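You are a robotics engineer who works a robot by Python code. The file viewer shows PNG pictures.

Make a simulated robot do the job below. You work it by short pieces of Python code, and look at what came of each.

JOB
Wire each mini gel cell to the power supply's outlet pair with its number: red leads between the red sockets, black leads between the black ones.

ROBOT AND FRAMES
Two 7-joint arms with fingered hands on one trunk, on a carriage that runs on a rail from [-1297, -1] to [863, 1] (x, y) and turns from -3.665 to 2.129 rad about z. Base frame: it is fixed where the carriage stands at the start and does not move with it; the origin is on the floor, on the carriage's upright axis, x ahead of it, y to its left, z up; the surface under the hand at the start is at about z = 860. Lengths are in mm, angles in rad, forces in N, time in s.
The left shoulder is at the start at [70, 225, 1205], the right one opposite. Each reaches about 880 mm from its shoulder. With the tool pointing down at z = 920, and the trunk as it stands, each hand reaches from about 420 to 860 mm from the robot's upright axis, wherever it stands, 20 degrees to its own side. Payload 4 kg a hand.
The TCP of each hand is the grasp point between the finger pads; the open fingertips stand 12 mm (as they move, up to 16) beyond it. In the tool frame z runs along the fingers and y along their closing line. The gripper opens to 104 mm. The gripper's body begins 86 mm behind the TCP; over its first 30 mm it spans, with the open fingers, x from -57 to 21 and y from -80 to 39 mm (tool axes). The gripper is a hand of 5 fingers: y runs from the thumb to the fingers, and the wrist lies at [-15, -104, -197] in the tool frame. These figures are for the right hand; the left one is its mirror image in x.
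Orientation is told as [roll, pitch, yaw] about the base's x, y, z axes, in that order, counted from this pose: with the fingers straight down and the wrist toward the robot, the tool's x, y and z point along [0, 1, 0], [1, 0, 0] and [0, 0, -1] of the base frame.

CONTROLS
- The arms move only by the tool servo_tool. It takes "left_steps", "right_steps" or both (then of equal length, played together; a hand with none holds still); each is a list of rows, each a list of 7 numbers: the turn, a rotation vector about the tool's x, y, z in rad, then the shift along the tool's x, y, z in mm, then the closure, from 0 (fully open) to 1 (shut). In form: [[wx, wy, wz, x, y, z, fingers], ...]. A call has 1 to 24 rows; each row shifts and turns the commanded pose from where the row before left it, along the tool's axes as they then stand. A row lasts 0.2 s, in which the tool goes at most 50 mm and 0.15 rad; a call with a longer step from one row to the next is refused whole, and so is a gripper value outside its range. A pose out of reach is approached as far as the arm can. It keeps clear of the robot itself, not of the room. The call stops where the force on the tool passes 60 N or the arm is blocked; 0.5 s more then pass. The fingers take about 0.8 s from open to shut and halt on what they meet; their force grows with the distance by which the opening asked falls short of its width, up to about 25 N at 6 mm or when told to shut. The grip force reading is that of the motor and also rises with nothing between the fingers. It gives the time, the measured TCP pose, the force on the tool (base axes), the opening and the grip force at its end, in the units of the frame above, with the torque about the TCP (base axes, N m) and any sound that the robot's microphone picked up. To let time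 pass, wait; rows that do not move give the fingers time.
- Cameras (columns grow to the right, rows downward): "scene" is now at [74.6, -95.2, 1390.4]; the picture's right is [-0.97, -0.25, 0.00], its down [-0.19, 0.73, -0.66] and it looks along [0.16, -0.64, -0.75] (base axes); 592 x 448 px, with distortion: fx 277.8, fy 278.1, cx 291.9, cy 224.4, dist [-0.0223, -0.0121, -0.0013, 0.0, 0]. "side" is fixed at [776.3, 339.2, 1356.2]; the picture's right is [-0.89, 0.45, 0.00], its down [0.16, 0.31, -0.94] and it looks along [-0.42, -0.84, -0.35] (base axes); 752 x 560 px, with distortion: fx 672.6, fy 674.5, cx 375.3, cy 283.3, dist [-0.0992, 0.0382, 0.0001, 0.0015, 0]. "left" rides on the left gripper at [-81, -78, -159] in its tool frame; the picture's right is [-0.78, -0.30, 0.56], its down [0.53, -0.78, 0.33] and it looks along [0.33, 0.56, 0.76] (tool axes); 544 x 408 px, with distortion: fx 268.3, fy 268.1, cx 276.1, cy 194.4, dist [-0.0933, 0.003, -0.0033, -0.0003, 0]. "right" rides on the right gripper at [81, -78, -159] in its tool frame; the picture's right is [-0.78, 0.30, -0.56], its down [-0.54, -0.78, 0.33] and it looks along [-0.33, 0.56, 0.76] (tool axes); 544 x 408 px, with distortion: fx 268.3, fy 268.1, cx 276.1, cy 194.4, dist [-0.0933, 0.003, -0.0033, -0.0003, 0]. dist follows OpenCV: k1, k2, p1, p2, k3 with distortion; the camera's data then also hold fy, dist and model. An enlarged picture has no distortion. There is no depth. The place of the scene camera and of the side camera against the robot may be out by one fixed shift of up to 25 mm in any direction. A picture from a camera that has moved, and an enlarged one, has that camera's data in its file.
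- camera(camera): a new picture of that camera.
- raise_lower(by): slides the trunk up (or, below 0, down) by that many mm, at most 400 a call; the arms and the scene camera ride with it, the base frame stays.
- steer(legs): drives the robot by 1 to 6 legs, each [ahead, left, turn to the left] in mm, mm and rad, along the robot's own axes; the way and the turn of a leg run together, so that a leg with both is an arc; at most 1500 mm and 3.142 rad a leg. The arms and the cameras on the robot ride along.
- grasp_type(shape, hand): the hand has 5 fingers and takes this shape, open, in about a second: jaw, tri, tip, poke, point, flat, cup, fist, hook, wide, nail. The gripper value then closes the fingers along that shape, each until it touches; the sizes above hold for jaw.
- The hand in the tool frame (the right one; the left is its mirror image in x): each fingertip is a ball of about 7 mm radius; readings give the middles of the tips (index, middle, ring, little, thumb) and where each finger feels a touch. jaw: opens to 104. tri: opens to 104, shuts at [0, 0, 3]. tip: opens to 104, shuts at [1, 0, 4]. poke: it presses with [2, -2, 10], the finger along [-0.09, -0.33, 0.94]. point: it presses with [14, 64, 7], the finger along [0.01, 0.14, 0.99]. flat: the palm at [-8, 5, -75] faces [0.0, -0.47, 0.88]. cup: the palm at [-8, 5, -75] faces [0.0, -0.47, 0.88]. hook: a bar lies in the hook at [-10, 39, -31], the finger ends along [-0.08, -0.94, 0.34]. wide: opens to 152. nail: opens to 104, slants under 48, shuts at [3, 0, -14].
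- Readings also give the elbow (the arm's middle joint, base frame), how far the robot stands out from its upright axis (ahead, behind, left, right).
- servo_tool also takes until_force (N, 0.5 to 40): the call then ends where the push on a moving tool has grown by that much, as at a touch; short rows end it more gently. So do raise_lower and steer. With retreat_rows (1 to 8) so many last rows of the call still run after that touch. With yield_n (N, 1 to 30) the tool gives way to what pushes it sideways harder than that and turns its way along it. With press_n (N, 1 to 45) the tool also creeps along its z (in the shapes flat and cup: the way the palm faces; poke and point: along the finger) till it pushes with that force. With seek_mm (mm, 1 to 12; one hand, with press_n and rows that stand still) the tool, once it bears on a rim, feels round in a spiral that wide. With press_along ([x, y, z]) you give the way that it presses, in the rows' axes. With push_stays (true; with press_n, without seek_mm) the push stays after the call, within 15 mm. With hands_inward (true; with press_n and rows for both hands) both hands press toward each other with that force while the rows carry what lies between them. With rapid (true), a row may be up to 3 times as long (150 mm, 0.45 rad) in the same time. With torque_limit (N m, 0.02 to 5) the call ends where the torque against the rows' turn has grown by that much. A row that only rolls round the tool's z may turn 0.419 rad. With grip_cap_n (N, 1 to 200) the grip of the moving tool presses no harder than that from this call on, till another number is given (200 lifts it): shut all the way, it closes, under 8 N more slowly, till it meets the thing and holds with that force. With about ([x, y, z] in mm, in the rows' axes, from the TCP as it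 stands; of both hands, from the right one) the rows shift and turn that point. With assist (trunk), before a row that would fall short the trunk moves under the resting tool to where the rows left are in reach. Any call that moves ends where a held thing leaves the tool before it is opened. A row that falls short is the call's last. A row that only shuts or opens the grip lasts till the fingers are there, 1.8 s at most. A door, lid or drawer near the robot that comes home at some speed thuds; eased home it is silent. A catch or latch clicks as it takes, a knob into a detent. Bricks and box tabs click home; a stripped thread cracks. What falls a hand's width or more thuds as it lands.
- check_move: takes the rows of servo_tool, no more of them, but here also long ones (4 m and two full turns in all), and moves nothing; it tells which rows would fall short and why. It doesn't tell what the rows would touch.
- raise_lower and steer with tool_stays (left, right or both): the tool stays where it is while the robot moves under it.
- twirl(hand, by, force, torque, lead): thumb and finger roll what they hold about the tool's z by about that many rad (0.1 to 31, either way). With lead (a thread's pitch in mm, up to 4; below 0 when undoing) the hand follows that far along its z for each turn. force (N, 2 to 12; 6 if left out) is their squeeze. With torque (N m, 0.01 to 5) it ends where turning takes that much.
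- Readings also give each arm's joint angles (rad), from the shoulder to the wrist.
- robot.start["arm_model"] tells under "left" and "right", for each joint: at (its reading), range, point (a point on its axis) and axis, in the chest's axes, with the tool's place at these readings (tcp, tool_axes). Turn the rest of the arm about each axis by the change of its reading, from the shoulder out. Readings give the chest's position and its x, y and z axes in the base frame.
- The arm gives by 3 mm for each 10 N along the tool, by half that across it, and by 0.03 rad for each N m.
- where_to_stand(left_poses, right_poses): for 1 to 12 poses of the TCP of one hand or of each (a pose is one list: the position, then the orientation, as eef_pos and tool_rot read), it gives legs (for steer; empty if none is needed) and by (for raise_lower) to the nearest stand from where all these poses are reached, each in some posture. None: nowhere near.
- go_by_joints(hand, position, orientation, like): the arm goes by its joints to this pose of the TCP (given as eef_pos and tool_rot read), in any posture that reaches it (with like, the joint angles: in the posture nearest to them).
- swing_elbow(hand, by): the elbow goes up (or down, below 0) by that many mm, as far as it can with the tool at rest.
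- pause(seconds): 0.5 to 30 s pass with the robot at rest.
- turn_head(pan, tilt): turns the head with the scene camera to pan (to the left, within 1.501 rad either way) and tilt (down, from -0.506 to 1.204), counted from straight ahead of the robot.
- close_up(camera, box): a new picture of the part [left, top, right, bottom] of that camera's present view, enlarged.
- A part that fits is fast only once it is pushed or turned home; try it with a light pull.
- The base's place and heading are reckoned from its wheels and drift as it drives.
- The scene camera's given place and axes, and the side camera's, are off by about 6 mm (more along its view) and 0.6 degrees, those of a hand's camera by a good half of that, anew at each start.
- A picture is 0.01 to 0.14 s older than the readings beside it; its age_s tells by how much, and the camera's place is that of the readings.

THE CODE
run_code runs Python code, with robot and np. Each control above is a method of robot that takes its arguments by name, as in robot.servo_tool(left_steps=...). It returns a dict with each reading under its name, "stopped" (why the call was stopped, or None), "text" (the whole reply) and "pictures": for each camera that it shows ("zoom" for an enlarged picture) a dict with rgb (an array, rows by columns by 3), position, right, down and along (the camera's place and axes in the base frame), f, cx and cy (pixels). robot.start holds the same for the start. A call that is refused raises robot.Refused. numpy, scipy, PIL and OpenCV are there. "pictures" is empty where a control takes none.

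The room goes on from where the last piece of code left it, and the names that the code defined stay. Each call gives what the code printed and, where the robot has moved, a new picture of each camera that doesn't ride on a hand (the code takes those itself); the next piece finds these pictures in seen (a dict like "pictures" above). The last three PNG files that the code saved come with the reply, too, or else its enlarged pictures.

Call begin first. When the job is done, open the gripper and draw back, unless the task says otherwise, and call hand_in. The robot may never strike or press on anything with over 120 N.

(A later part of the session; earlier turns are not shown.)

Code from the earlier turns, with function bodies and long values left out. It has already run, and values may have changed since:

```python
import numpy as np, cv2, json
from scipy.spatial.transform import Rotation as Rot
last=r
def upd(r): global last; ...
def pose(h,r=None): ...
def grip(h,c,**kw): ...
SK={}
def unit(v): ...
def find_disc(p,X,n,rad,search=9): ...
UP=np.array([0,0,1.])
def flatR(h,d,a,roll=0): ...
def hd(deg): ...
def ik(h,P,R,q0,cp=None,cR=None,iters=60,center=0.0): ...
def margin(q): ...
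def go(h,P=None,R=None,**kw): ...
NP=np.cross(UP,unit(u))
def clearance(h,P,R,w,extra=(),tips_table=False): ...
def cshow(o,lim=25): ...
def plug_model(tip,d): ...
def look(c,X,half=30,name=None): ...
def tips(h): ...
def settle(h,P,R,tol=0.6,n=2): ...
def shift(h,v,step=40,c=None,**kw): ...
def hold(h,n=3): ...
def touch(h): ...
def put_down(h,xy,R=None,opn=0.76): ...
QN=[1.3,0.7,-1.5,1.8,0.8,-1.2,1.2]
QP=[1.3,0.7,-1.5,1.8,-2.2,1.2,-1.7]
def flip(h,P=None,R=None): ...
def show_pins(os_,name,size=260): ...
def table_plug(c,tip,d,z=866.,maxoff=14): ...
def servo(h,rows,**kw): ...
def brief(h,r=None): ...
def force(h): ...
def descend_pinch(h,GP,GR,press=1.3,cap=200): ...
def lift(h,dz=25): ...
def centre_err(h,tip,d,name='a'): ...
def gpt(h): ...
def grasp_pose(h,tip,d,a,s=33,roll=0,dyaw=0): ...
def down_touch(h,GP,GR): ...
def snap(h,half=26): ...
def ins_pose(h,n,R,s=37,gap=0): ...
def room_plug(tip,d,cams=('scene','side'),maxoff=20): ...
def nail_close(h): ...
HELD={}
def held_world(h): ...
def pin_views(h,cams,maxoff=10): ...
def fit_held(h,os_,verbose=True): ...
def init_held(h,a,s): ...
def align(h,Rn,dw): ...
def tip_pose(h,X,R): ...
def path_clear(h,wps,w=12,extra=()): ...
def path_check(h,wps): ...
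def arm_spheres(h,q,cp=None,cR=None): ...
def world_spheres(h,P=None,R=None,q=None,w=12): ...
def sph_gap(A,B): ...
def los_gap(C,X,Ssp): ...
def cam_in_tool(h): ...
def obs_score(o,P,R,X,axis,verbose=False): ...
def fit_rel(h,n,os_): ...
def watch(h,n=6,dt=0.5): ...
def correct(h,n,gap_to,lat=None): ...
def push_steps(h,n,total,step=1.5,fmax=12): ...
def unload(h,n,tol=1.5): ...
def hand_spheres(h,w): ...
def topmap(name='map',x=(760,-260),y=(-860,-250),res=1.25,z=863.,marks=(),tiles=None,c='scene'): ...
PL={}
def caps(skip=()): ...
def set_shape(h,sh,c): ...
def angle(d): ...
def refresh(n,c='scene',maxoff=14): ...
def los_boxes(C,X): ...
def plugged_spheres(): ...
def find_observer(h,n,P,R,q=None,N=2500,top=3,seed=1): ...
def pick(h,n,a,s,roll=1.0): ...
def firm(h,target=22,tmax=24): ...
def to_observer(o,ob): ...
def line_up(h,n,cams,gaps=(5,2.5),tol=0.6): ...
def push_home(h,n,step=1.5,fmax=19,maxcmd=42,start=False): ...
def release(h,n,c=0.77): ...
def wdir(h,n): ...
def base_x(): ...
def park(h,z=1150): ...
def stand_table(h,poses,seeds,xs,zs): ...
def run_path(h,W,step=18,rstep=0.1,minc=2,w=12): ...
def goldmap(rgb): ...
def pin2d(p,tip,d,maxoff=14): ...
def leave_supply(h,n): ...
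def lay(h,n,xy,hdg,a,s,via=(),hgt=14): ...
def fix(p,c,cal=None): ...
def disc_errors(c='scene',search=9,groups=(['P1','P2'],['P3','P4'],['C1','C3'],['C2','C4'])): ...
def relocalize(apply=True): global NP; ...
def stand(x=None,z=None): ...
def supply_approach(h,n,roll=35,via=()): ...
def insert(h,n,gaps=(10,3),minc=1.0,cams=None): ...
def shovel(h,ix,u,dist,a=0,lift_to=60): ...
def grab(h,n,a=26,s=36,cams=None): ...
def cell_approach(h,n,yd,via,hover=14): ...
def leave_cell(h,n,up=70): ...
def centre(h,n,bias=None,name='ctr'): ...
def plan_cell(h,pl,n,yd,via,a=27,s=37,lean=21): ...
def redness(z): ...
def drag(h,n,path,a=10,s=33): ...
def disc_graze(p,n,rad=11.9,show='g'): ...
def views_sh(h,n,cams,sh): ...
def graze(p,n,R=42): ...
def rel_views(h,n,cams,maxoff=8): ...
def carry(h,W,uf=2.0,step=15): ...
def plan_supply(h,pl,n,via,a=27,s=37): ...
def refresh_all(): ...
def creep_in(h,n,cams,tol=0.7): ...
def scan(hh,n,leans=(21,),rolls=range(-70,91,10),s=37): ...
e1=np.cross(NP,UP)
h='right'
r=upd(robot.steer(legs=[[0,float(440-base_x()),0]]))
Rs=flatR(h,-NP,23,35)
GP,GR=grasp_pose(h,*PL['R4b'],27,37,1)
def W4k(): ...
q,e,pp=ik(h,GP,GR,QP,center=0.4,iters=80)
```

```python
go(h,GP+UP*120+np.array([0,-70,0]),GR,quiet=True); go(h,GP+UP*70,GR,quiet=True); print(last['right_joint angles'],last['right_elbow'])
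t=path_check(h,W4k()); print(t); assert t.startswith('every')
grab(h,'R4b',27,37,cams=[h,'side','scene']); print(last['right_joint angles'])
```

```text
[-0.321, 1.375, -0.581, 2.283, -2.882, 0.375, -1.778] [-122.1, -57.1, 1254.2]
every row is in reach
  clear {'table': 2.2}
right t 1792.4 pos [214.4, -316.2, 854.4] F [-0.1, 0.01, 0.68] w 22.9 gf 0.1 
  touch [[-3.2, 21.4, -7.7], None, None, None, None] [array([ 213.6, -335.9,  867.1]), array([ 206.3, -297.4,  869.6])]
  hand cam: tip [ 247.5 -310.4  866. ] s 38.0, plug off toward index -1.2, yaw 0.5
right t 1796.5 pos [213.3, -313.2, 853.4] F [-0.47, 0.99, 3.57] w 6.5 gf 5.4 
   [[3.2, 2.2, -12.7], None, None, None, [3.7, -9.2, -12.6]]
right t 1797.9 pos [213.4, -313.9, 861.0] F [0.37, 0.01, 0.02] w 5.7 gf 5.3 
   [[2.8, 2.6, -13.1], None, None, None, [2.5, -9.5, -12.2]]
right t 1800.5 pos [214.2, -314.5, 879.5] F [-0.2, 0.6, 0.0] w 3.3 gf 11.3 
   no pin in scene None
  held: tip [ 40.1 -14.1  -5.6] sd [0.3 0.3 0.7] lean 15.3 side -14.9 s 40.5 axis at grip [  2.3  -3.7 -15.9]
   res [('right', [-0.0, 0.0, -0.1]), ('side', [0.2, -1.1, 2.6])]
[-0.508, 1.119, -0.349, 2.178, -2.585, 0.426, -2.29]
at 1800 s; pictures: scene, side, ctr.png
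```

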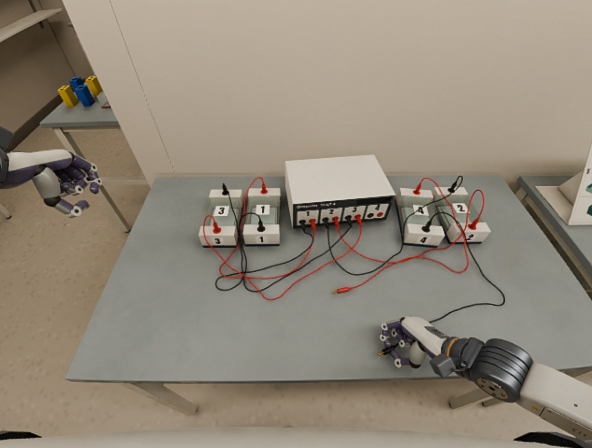

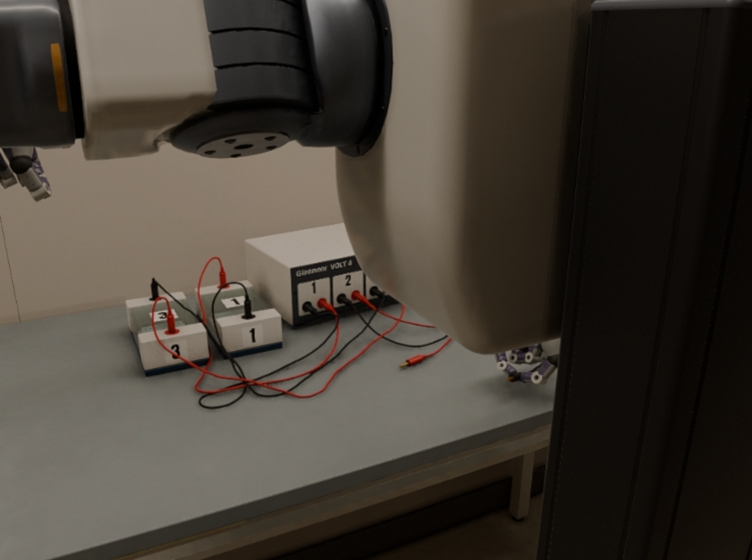

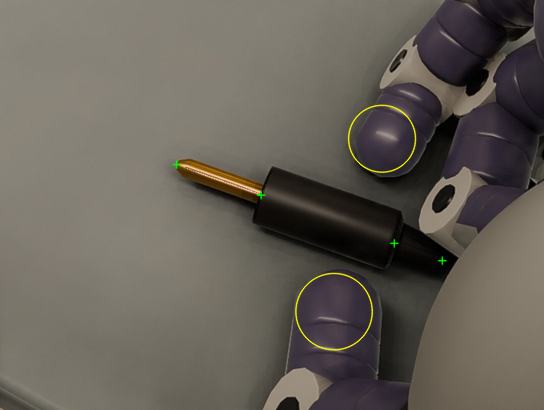

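```python
P,R=pose(h); go(h,P+[10,-70,6],Rot.from_rotvec(UP*np.radians(-18)).as_matrix()@R,step=12,quiet=True); hold(h,3); brief(h); print(touch(h),last['right_joint angles'])
fit_held(h,pin_views(h,[h,'scene']))
t,d=held_world(h); look(h,t-d*25,35,'a'); look('scene',t-d*25,60,'b');
```

```text
right t 1802.9 pos [222.8, -384.5, 887.4] F [0.02, -0.05, -0.2] w 3.3 gf 10.9 
[[10.8, 1.1, -9.9], None, None, None, [8.3, -8.4, -9.3]] [-0.368, 0.799, -0.281, 2.166, -2.784, 0.763, -2.119]
  held: tip [ 40.4 -17.6  -6.4] sd [0.7 0.9 2.3] lean 16.0 side -18.1 s 41.8 axis at grip [  2.2  -4.6 -17.3]
   res [('right', [-0.0, 0.0, 0.0]), ('scene', [0.1, -0.6, -0.4])]
at 1803 s; pictures: scene, side, a.png, b.png
```

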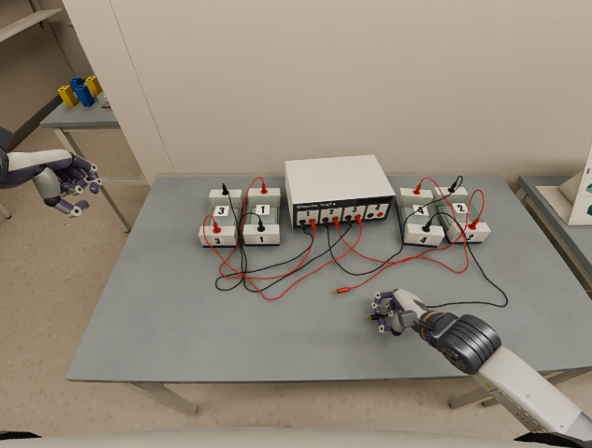

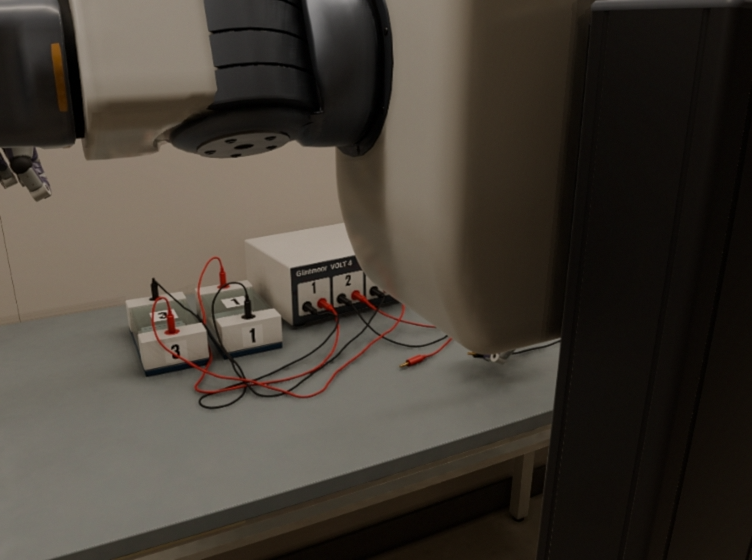

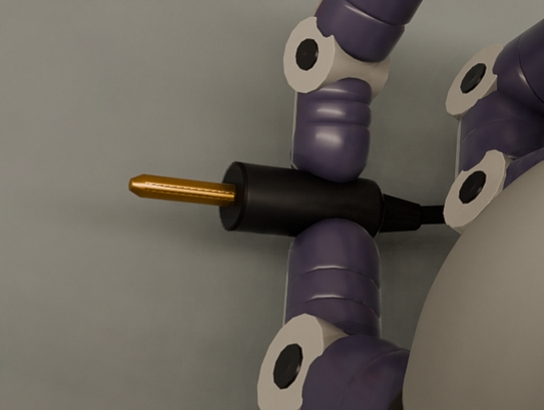

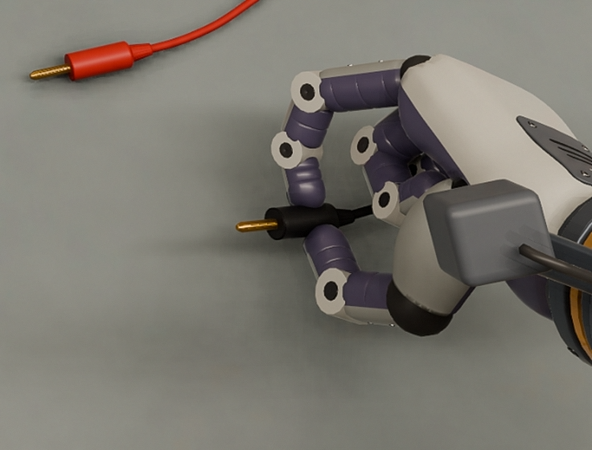

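```python
t,d=held_world(h); print(t,d,angle(d))
P,R=pose(h); 
# level the plug first, then sink till a touch
Rl=align(h,R,unit([d[0],d[1],0])); g=t-d*32
Pl=np.r_[g[:2],880]-Rl@(HELD[h][0]-HELD[h][1]*32); print(cshow(clearance(h,Pl,Rl,12,tips_table=True),30))
go(h,Pl,Rl,step=5,rstep=0.05,quiet=True)
r=shift(h,-UP*18,step=1,until_force=1.5); brief(h); print(r['stopped'],held_world(h)[0]); assert r['stopped']
t,d=held_world(h); shift(h,UP*0.5); grip(h,0.77); shift(h,UP*12,step=4); shift(h,UP*25,step=10)
PL['R4b']=(np.r_[t[:2],866.],unit([d[0],d[1],0])); refresh('R4b',h,maxoff=25); shift(h,UP*35,step=20); refresh('R4b')
```

```text
[ 258.5 -373.2  911.4] [1.  0.1 0.2] 99
{'table': 10.9}
right t 1807.1 pos [220.9, -385.7, 855.1] F [-0.3, 0.2, 0.3] w 3.4 gf 11.3 stop:stopped in row 9 (right hand): the force
stopped in row 9 (right hand): the force on the tool changed by as much as was asked; the commanded pose now lies on the row's line, as far along as the tool got [ 260.3 -374.1  872.2]
   R4b right [ 258.  -387.4  866. ] 83 L 18.0
   R4b scene [ 257.7 -386.6  866. ] 84 L 19.3
at 1812 s; pictures: scene, side, 2992_zoom.png, 2995_zoom.png
```

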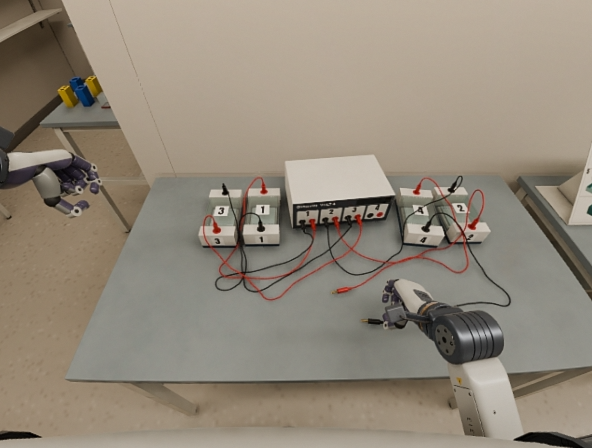

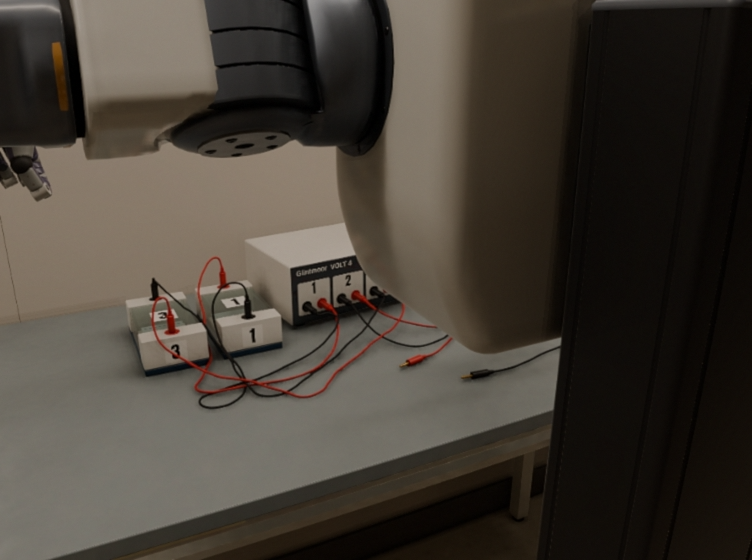

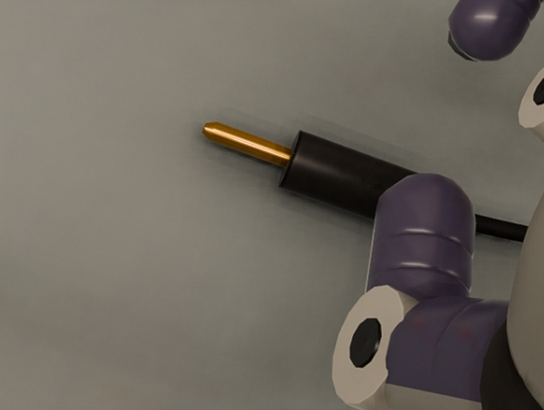

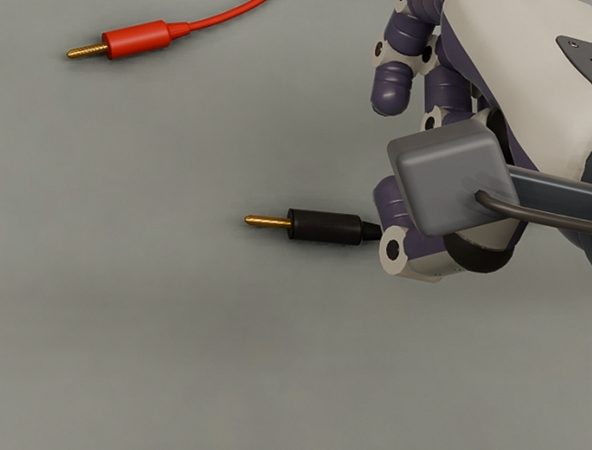

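```python
print(last['right_joint angles']); init_held(h,23,36); GP,GR=grasp_pose(h,*PL['R4b'],27,37,1)
t=path_check(h,W4k()); print(t); assert t.startswith('every')
grab(h,'R4b',27,37,cams=[h,'side','scene']); shift(h,[5,-10,5],step=8); hold(h,3); print(touch(h),last['right_joint angles'])
fit_held(h,pin_views(h,[h,'side','scene']))
t,d=held_world(h); look(h,t-d*25,35,'a');
```

```text
[-0.4, 0.211, 0.047, 2.323, -2.868, 1.182, -2.765]
every row is in reach
  clear {'table': 2.2}
right t 1819.8 pos [223.4, -383.4, 854.7] F [0.02, -0.68, 2.26] w 23.3 gf 0.1 
  touch [[-2.8, 22.4, -9.1], None, None, None, None] [array([ 216.7, -401.6,  867.4]), array([ 220. , -364. ,  869.4])]
  hand cam: tip [ 257.6 -387.3  866. ] s 39.5, plug off toward index -0.1, yaw 0.3
right t 1822.1 pos [224.1, -384.0, 853.1] F [-0.12, -0.03, 2.74] w 7.5 gf 4.9 
   [[2.2, 5.8, -11.6], None, None, None, [1.2, -6.6, -11.4]]
right t 1823.7 pos [224.0, -384.5, 859.9] F [0.34, -0.29, -0.05] w 6.5 gf 3.5 
   [[3.8, 3.7, -13.1], None, None, None, [2.1, -6.9, -13.2]]
right t 1826.2 pos [223.4, -383.4, 879.9] F [-0.2, 0.3, -0.4] w 5.6 gf 11.4 
  held: tip [37.4 -3.9  5.4] sd [0.3 0.3 0.7] lean 26.4 side -2.7 s 40.1 axis at grip [  1.6  -2.  -12.4]
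   res [('right', [0.0, 0.1, -0.1]), ('side', [-0.3, -0.8, 0.0]), ('scene', [-0.1, -0.9, 0.2])]
[[2.6, 4.4, -12.4], None, None, None, [2.9, -7.0, -11.3]] [-0.384, 0.463, -0.047, 2.128, -2.59, 0.929, -2.637]
  held: tip [35.  -1.1  5.9] sd [0.3 0.3 0.7] lean 26.3 side -2.5 s 38.0 axis at grip [  1.    0.6 -10.9]
   res [('right', [0.1, 0.1, 0.0]), ('side', [-0.3, -1.3, -0.0]), ('scene', [-1.5, -0.6, -0.2])]
at 1828 s; pictures: scene, side, ctr.png, a.png
```

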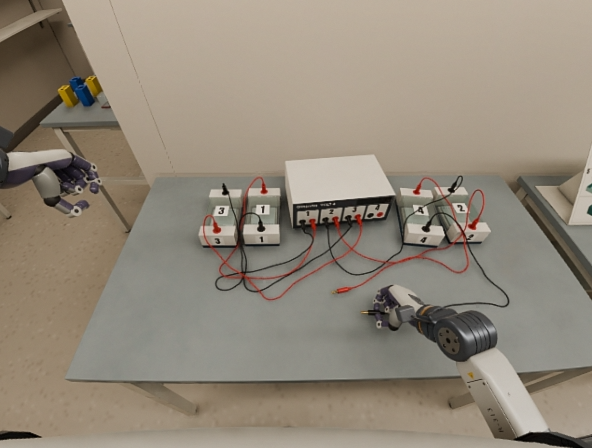

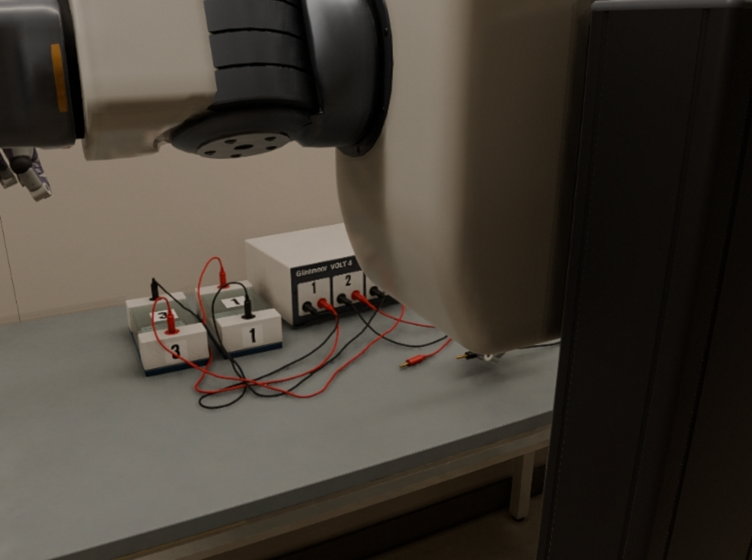

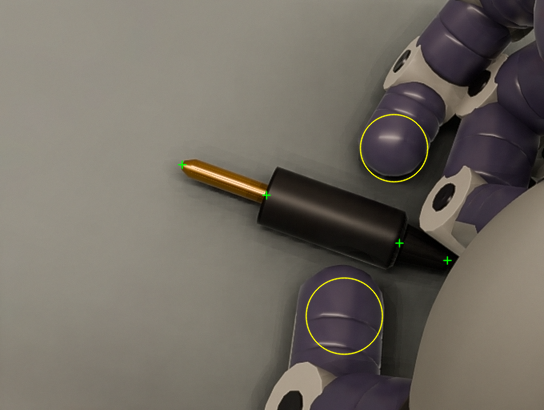

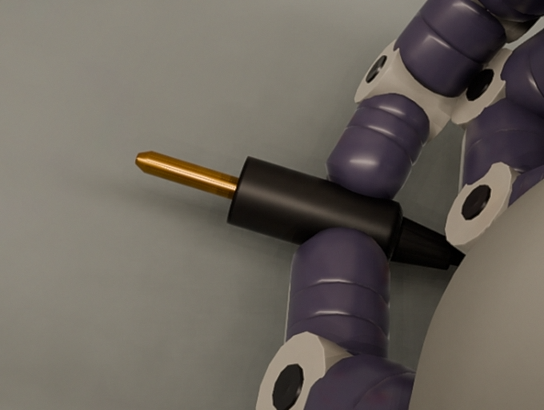

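```python
print(last['right_elbow'])
run_path(h,[tip_pose(h,[265,-420,950],flatR(h,hd(72),25,0)),tip_pose(h,[230,-490,990],flatR(h,hd(30),25,18))],step=13,rstep=0.07)
fit_held(h,pin_views(h,[h,'scene']))
Rs=align(h,flatR(h,-NP,24,31),-NP)
print('full depth',cshow(clearance(h,*tip_pose(h,SK['P4k']-NP*20,Rs),22),20))
run_path(h,[tip_pose(h,SK['P4k']+NP*75+UP*55+e1*10,Rs),tip_pose(h,SK['P4k']+NP*32+UP*18+e1*3,Rs),tip_pose(h,SK['P4k']+NP*18,Rs)],step=10,rstep=0.07)
OB=find_observer(h,'P4k',*tip_pose(h,SK['P4k']+NP*3,Rs),N=12000,top=5)
fit_rel(h,'P4k',rel_views(h,'P4k',[h,'scene'])); look('scene',[170,-600,900],160,'b');
```

```text
[60.0, 27.6, 1044.0]
  path {} right hand would fall short: row 2, 3, 4 (row 2: joint 5 at its end (1 is at the shoulder); short by 20.0 mm and 0.244 rad; another posture of the arm reaches the last pose; with assist the robot looks for a place from which the rows are in reach)
Traceback (most recent call last):
  File "code194", line 2, in <module>
    run_path(h,[tip_pose(h,[265,-420,950],flatR(h,hd(72),25,0)),tip_pose(h,[230,-490,990],flatR(h,hd(30),25,18))],step=13,rstep=0.07)
    ~~~~~~~~^^^^^^^^^^^^^^^^^^^^^^^^^^^^^^^^^^^^^^^^^^^^^^^^^^^^^^^^^^^^^^^^^^^^^^^^^^^^^^^^^^^^^^^^^^^^^^^^^^^^^^^^^^^^^^^^^^^^^^^^^
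  File "code73", line 4, in run_path
    assert t.startswith('every') and all(v>minc for v in c.values())
           ^^^^^^^^^^^^^^^^^^^^^^^^^^^^^^^^^^^^^^^^^^^^^^^^^^^^^^^^^
AssertionError
at 1828 s; pictures: scene, side
```

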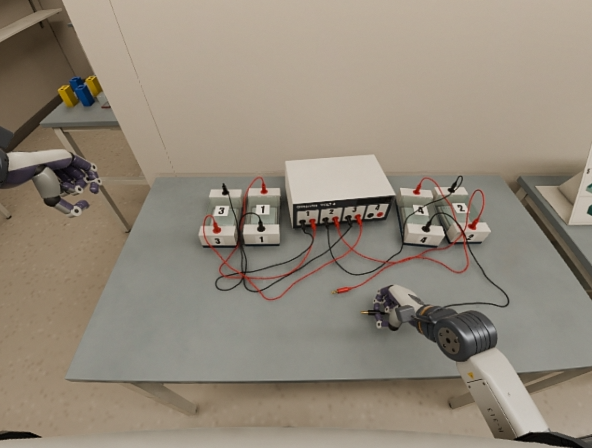

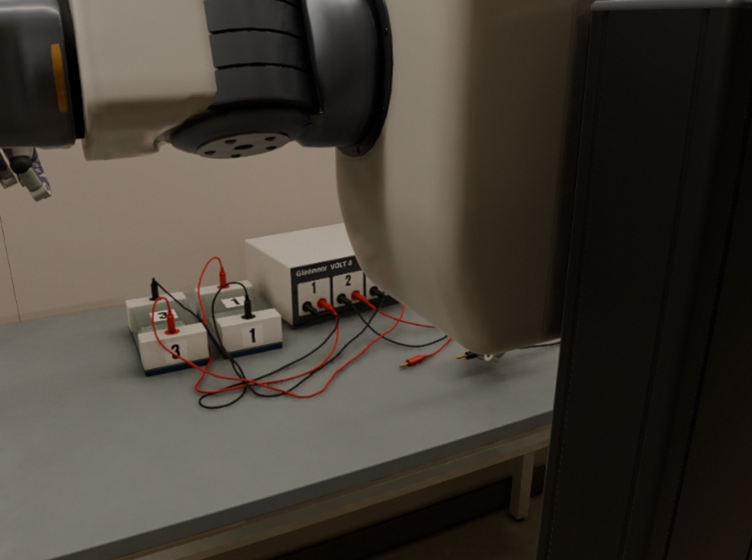

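```python
Rs=align(h,flatR(h,-NP,24,31),-NP)
END=[tip_pose(h,SK['P4k']+NP*75+UP*55+e1*10,Rs),tip_pose(h,SK['P4k']+NP*32+UP*18+e1*3,Rs),tip_pose(h,SK['P4k']+NP*18,Rs),tip_pose(h,SK['P4k']-NP*20,Rs)]
cands={'a':[([250,-450,930],75,0),([230,-510,960],40,15)],'b':[([230,-430,920],60,10),([215,-510,960],25,25)],'c':[([220,-480,930],84,0),([215,-520,960],40,20)],'d':[([250,-400,915],55,15),([220,-490,950],20,28)],'e':[([250,-390,940],80,0),([225,-480,1000],35,18)]}
for k,v in cands.items():
    W=[tip_pose(h,X,flatR(h,hd(g),25,r)) for X,g,r in v]+END; print(k,path_check(h,W)[:150],path_clear(h,W,12))
```

```text
a every row is in reach {'PS': 10.7, 'P3r': 13.9, 'C4': 15.4, 'P3rc': 16.9, 'table': 23.8}
b every row is in reach {'PS': 10.7, 'P3r': 13.9, 'C4': 15.4, 'P3rc': 16.9, 'table': 23.8}
c every row is in reach {'PS': 10.7, 'P3r': 13.9, 'C4': 15.4, 'P3rc': 16.9, 'table': 23.8}
d right hand would fall short: row 2 (row 2: joint 5 at its end (1 is at the shoulder); short by 3.0 mm and 0.07 rad; another posture of the arm reaches {'PS': 10.7, 'P3r': 13.9, 'C4': 15.4, 'P3rc': 16.9, 'table': 23.8}
e every row is in reach {'PS': 10.7, 'P3r': 13.9, 'C4': 15.4, 'P3rc': 16.9, 'table': 23.8}
at 1828 s; pictures: scene, side
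```

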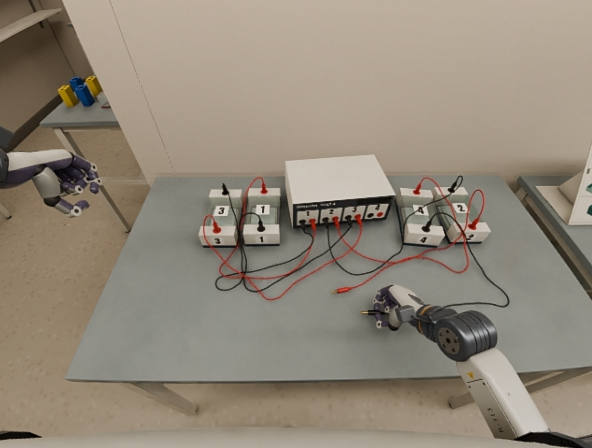

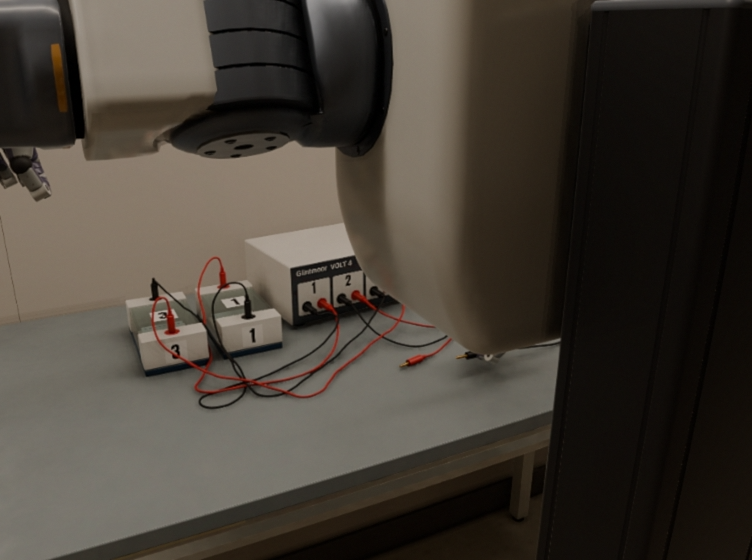

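```python
run_path(h,[tip_pose(h,[220,-480,935],flatR(h,hd(84),25,0))],step=12,rstep=0.07)
r=upd(robot.swing_elbow(hand=h,by=120.)); brief(h); print(last['right_joint angles'],last['right_elbow'],touch(h))
W=[tip_pose(h,[215,-520,965],flatR(h,hd(40),25,20))]+END; print(path_check(h,W))
```

```text
path {} every row is in reach
right t 1830.3 pos [185.5, -477.8, 926.0] F [0.0, 0.1, 0.3] w 5.3 gf 11.2 
  q [-0.108, 0.606, -0.072, 1.988, -2.435, 1.005, -2.625] elbow [15.7, -60.4, 1052.7] [[3.7, 3.9, -11.8], None, None, None, [3.6, -7.1, -12.0]]
right t 1831.7 pos [185.6, -477.6, 927.1] F [0.2, 0.8, -1.2] w 5.3 gf 11.5 
[0.168, 1.087, -0.661, 1.988, -2.512, 0.656, -2.044] [-83.1, -109.7, 1168.7] [[2.7, 3.7, -10.9], None, None, None, [3.5, -7.5, -12.6]]
every row is in reach
at 1832 s; pictures: scene, side
```

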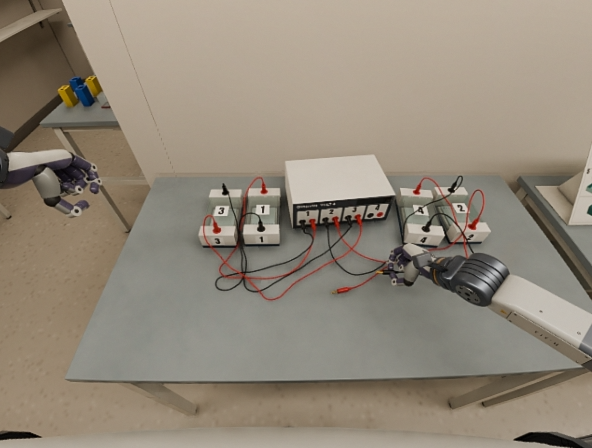

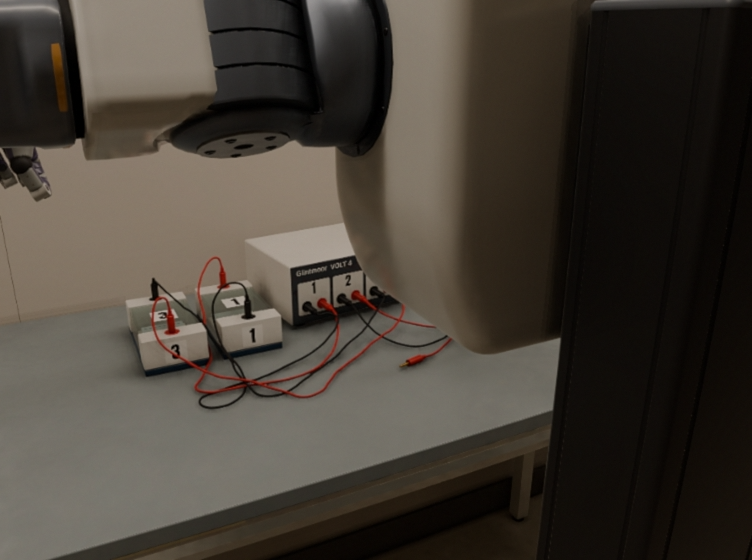

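```python
fit_held(h,pin_views(h,[h,'scene']))
Rs=align(h,flatR(h,-NP,24,31),-NP)
print('full depth',cshow(clearance(h,*tip_pose(h,SK['P4k']-NP*20,Rs),22),20))
run_path(h,[tip_pose(h,[220,-520,965],flatR(h,hd(40),25,20)),tip_pose(h,SK['P4k']+NP*75+UP*55+e1*10,Rs),tip_pose(h,SK['P4k']+NP*32+UP*18+e1*3,Rs),tip_pose(h,SK['P4k']+NP*18,Rs)],step=10,rstep=0.07)
OB=find_observer(h,'P4k',*tip_pose(h,SK['P4k']+NP*3,Rs),N=12000,top=5)
fit_rel(h,'P4k',rel_views(h,'P4k',[h,'scene'])); look('scene',[170,-600,900],160,'b');
```

```text
held: tip [36.1 -3.9  5.5] sd [0.6 0.9 1.9] lean 26.3 side -3.9 s 39.0 axis at grip [  1.2  -1.2 -11.7]
   res [('right', [0.0, 0.0, -0.0]), ('scene', [-0.1, -0.5, 0.1])]
full depth {'PS': 10.5, 'P3r': 12.8, 'P3rc': 16.2, 'table': 19.6}
  path {'C4': 14.4, 'P3rc': 16.3, 'table': 22.2, 'P3r': 28.9} every row is in reach
right t 1839.8 pos [178.5, -645.3, 889.2] F [0.9, -0.4, 0.6] w 5.5 gf 10.9 
  q [0.635, 0.52, -0.705, 1.342, -2.649, 1.36, -0.897] elbow [48.4, -257.2, 1096.8] [[4.0, 3.1, -10.6], None, None, None, [3.3, -7.5, -12.2]]
  obs [ 363.  -465.5  958.1] [-1.37, 0.11, -1.88] {'los': 9.4, 'az': 70.2, 'el': 27.5, 'dist': 451.8, 'clear': 51.8, 'gap': 167.6, 'margin': 0.8}
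  obs [ 352.  -500.1  985. ] [-1.64, 0.38, -1.52] {'los': 9.4, 'az': 70.2, 'el': 27.5, 'dist': 451.8, 'clear': 58.5, 'gap': 155.0, 'margin': 0.8}
  obs [ 439.1 -511.2  912.7] [-0.76, -0.11, -1.84] {'los': 8.6, 'az': 70.6, 'el': 29.4, 'dist': 456.7, 'clear': 46.8, 'gap': 237.1, 'margin': 0.8}
  obs [ 349.8 -423.9  947.2] [-1.24, -0.09, -2.23] {'los': 8.1, 'az': 70.8, 'el': 30.5, 'dist': 448.3, 'clear': 50.6, 'gap': 150.5, 'margin': 0.7}
  obs [ 432.  -495.6  946.8] [-0.99, -0.27, -1.82] {'los': 9.1, 'az': 72.5, 'el': 29.9, 'dist': 497.6, 'clear': 69.1, 'gap': 221.3, 'margin': 0.8}
   right disc (array([ 0.8,  0.1, -0.6]), np.float64(10.15), np.float64(1.0)) pin (np.float64(18.5), np.float64(4.0))
   scene disc (array([-0.1, -0. ,  0.2]), np.float64(10.08), np.float64(1.0)) pin None
  gap 17.5 lateral [-0.8 -0.1 -0.2] sd [0.4 0.6 3. ] tilt 1.0 [-0.9 -0.1 -0.3] res [('right', [0.0, 0.0, 0.0])]
at 1840 s; pictures: scene, side, rel.png, b.png
```

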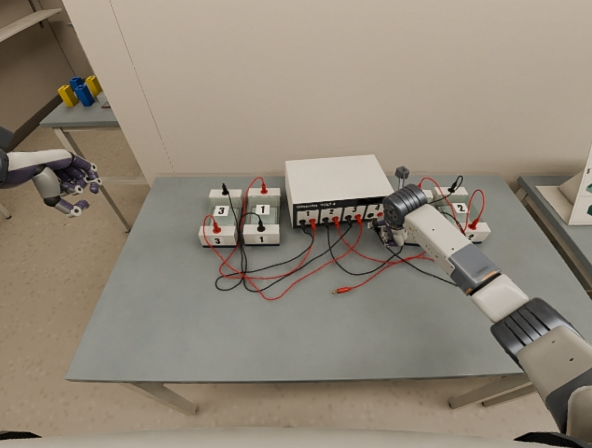

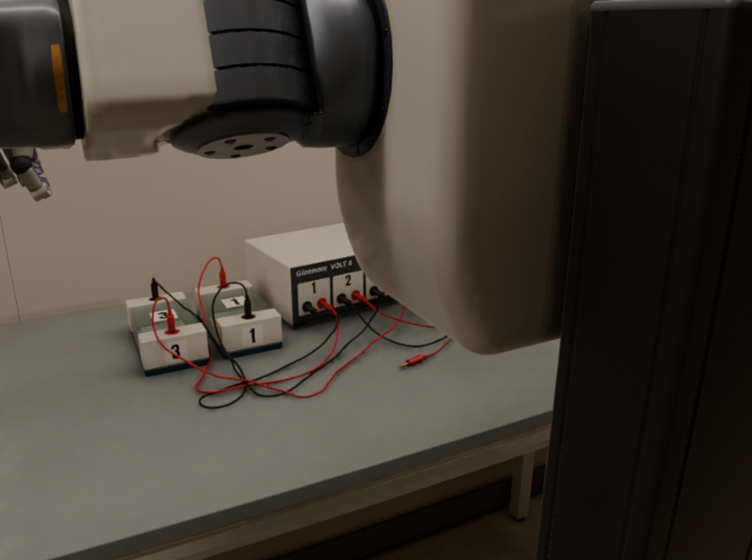

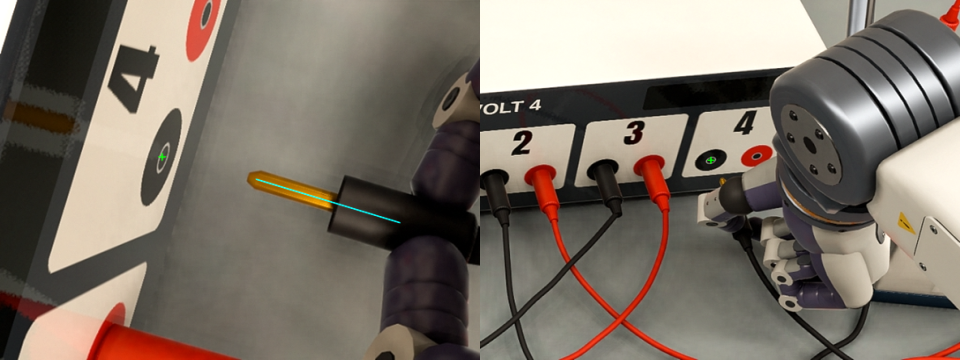

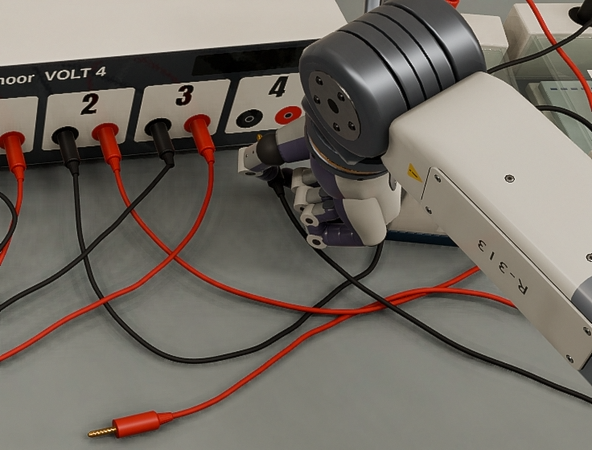

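```python
to_observer('left',OB[3]); gap,lat,d=fit_rel(h,'P4k',rel_views(h,'P4k',[h,'left']))
assert np.linalg.norm(lat)<6
Rs=align(h,pose(h)[1],-NP); c=cshow(clearance(h,*tip_pose(h,SK['P4k']+NP*8,Rs),12),25); print(c); assert min(c.values())>4
sn,why=insert(h,'P4k',gaps=(8,3),cams=[h,'left'])
look('left',SK['P4k']+NP*30,65,'b'); look(h,SK['P4k']+NP*15,40,'c');
```

```text
obs path {} every row is in reach
  gap to other arm 153
   right disc (array([ 0.8,  0.1, -0.7]), np.float64(10.16), np.float64(1.0)) pin (np.float64(18.5), np.float64(3.9))
   left disc (array([ 0.8,  0.1, -1.6]), np.float64(10.06), np.float64(1.0)) pin (np.float64(15.4), np.float64(4.1))
  gap 17.4 lateral [-2.6 -0.3  1.6] sd [0.1 0.3 0.2] tilt 3.5 [-3.1 -0.2  1.6] res [('right', [0.0, -0.1, 0.0]), ('left', [0.0, 0.1, 0.1])]
{'C4': 14.0, 'P3rc': 15.4, 'table': 21.5, 'P3r': 22.1}
   right disc (array([0.3, 0. , 2.7]), np.float64(9.96), np.float64(1.0)) pin (np.float64(18.3), np.float64(4.0))
   left disc (array([ 0.5,  0.1, -1.8]), np.float64(10.09), np.float64(1.0)) pin (np.float64(15.7), np.float64(3.7))
  gap 7.9 lateral [-0.2 -0.   0.2] sd [0.1 0.3 0.2] tilt 1.7 [-0.2 -0.   1.6] res [('right', [0.0, 0.0, -0.0]), ('left', [-0.0, 0.0, 0.1])]
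   right disc (array([ 0.2, -1. ,  0.1]), -1, np.float64(1.0)) pin (np.float64(18.3), np.float64(4.0))
   left disc (array([-0.9, -0.1, -0.1]), np.float64(10.07), np.float64(0.94)) pin (np.float64(16.0), np.float64(3.7))
  gap 3.3 lateral [0.6 0.1 0.5] sd [0.1 0.3 0.2] tilt 0.8 [ 0.8  0.1 -0.1] res [('right', [0.0, -0.3, -0.0]), ('left', [-0.0, 0.3, -0.0])]
   right disc (array([ 0.3, -0.9,  0.1]), -1, np.float64(1.0)) pin (np.float64(18.3), np.float64(4.0))
   left disc (array([-0.9, -0.1, -0. ]), np.float64(10.06), np.float64(0.96)) pin (np.float64(16.1), np.float64(3.7))
  gap 3.2 lateral [0.4 0.  0.5] sd [0.1 0.3 0.2] tilt 0.9 [ 0.9  0.1 -0. ] res [('right', [0.0, -0.3, -0.0]), ('left', [-0.0, 0.4, 0.0])]
   right disc (array([ 0.6,  1.3, -0.1]), -1, np.float64(1.0)) pin (np.float64(18.3), np.float64(4.0))
   left disc (array([-0.8, -0.1, -0. ]), np.float64(10.06), np.float64(0.94)) pin (np.float64(16.0), np.float64(3.7))
  gap 3.4 lateral [-0.5 -0.1 -0.5] sd [0.1 0.3 0.2] tilt 0.8 [0.8 0.1 0.1] res [('right', [0.0, -0.2, -0.0]), ('left', [-0.0, 0.3, 0.0])]
   right disc (array([-0.2, -0.2, -0. ]), -1, np.float64(1.0)) pin (np.float64(18.0), np.float64(3.9))
   left disc (array([-0.9, -0.1, -0.1]), np.float64(10.06), np.float64(0.94)) pin (np.float64(16.2), np.float64(3.7))
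  gap 3.2 lateral [0.5 0.1 0.4] sd [0.1 0.3 0.2] tilt 1.0 [0.9 0.1 0. ] res [('right', [0.0, -0.3, -0.0]), ('left', [-0.0, 0.3, -0.0])]
  at full depth {}
  depth:push/side -1.3:0.0/0.2 0.2:0.2/0.1 2.8:0.3/0.1 3.6:-0.0/0.3 4.8:0.7/0.3 7.2:1.8/0.2 7.9:1.8/0.3 9.5:2.6/0.5 12.5:2.5/1.2 11.9:2.7/1.2 11.9:3.3/0.9 14.1:4.8/1.0 14.6:6.4/1.6 14.8:8.1/1.0 16.6:9.4/0.4 18.7:8.9/1.3 21.2:8.1/1.2['snap'] 20.6:9.2/0.7
  end: home snapped True gf 24.7 F [-0.4  9.2  0.2]
at 1867 s; pictures: scene, side, rel.png, b.png, c.png
```

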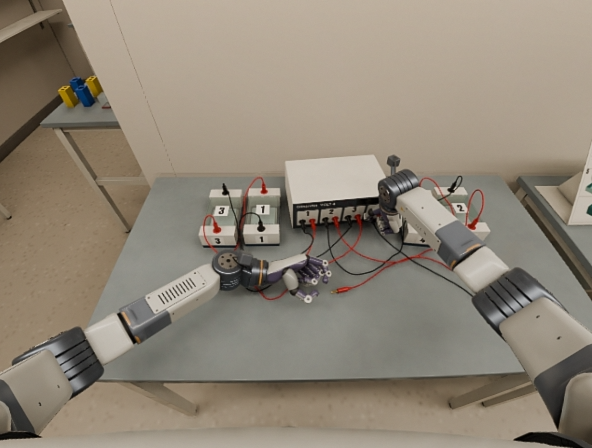

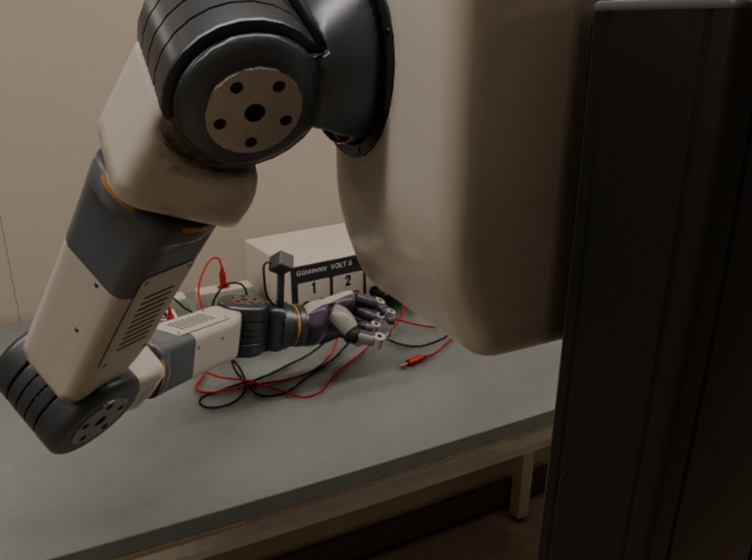

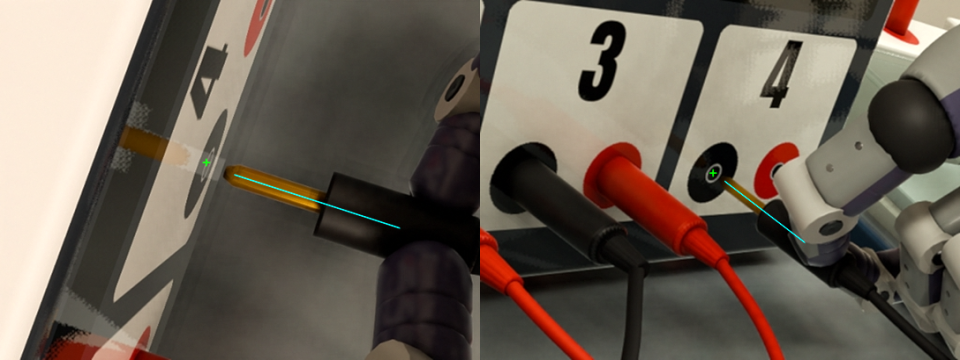

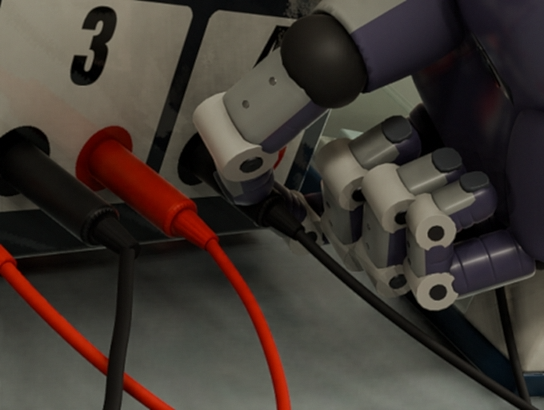

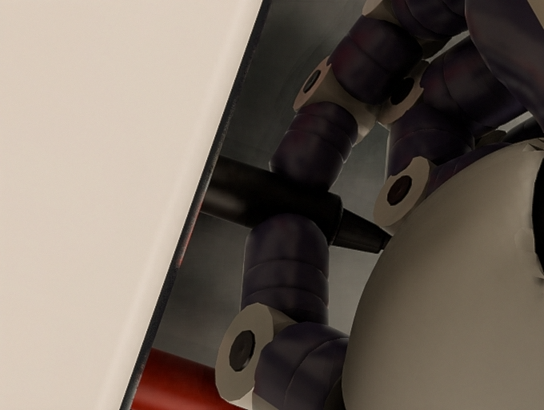

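```python
P,R=pose(h); w=wdir(h,'P4k'); print(w)
steps=[w*16+NP*3,w*10+UP*35+NP*8,UP*50+NP*25]
c=path_clear(h,[(P+sum(steps[:i+1]),R) for i in range(3)],25); print(c); assert min(c.values())>3
release(h,'P4k')
for v,st in zip(steps,[4,8,15]):
    r=shift(h,v,step=st,until_force=2.5); assert not r['stopped'],r['stopped']
hold(h); brief(h); look('left',SK['P4k']+NP*30,65,'b')
park('left'); park('right'); refresh_all()
topmap(x=(450,-300),y=(-850,-250),res=1.6,marks=[(n,PL[n][0]) for n in PL],tiles=(2,2))
```

```text
[-0.5 -0.1  0.9]
{'PS': 11.8, 'P3r': 13.1, 'C4': 15.2, 'P3rc': 16.4, 'table': 20.0}
right t 1871.0 pos [183.5, -682.8, 889.3] F [-0.57, 0.66, 0.53] w 4.7 gf 11.3 
right t 1873.1 pos [184.6, -679.8, 889.0] F [0.14, -0.2, 0.22] w 23.9 gf 0.0 
   None
right t 1880.0 pos [166.3, -645.6, 996.9] F [0.16, 0.15, 0.01] w 23.9 gf 0.0 
  parked left [1.1, 1.587, -1.105, 2.101, 1.484, -0.848, 0.682]
  parked right [0.583, 1.548, -0.579, 2.096, -1.677, 0.862, -2.459]
   R1b scene [ 322.3 -460.6  866. ] 102 L 17.8
at 1889 s; pictures: scene, side, b.png, map.png
```

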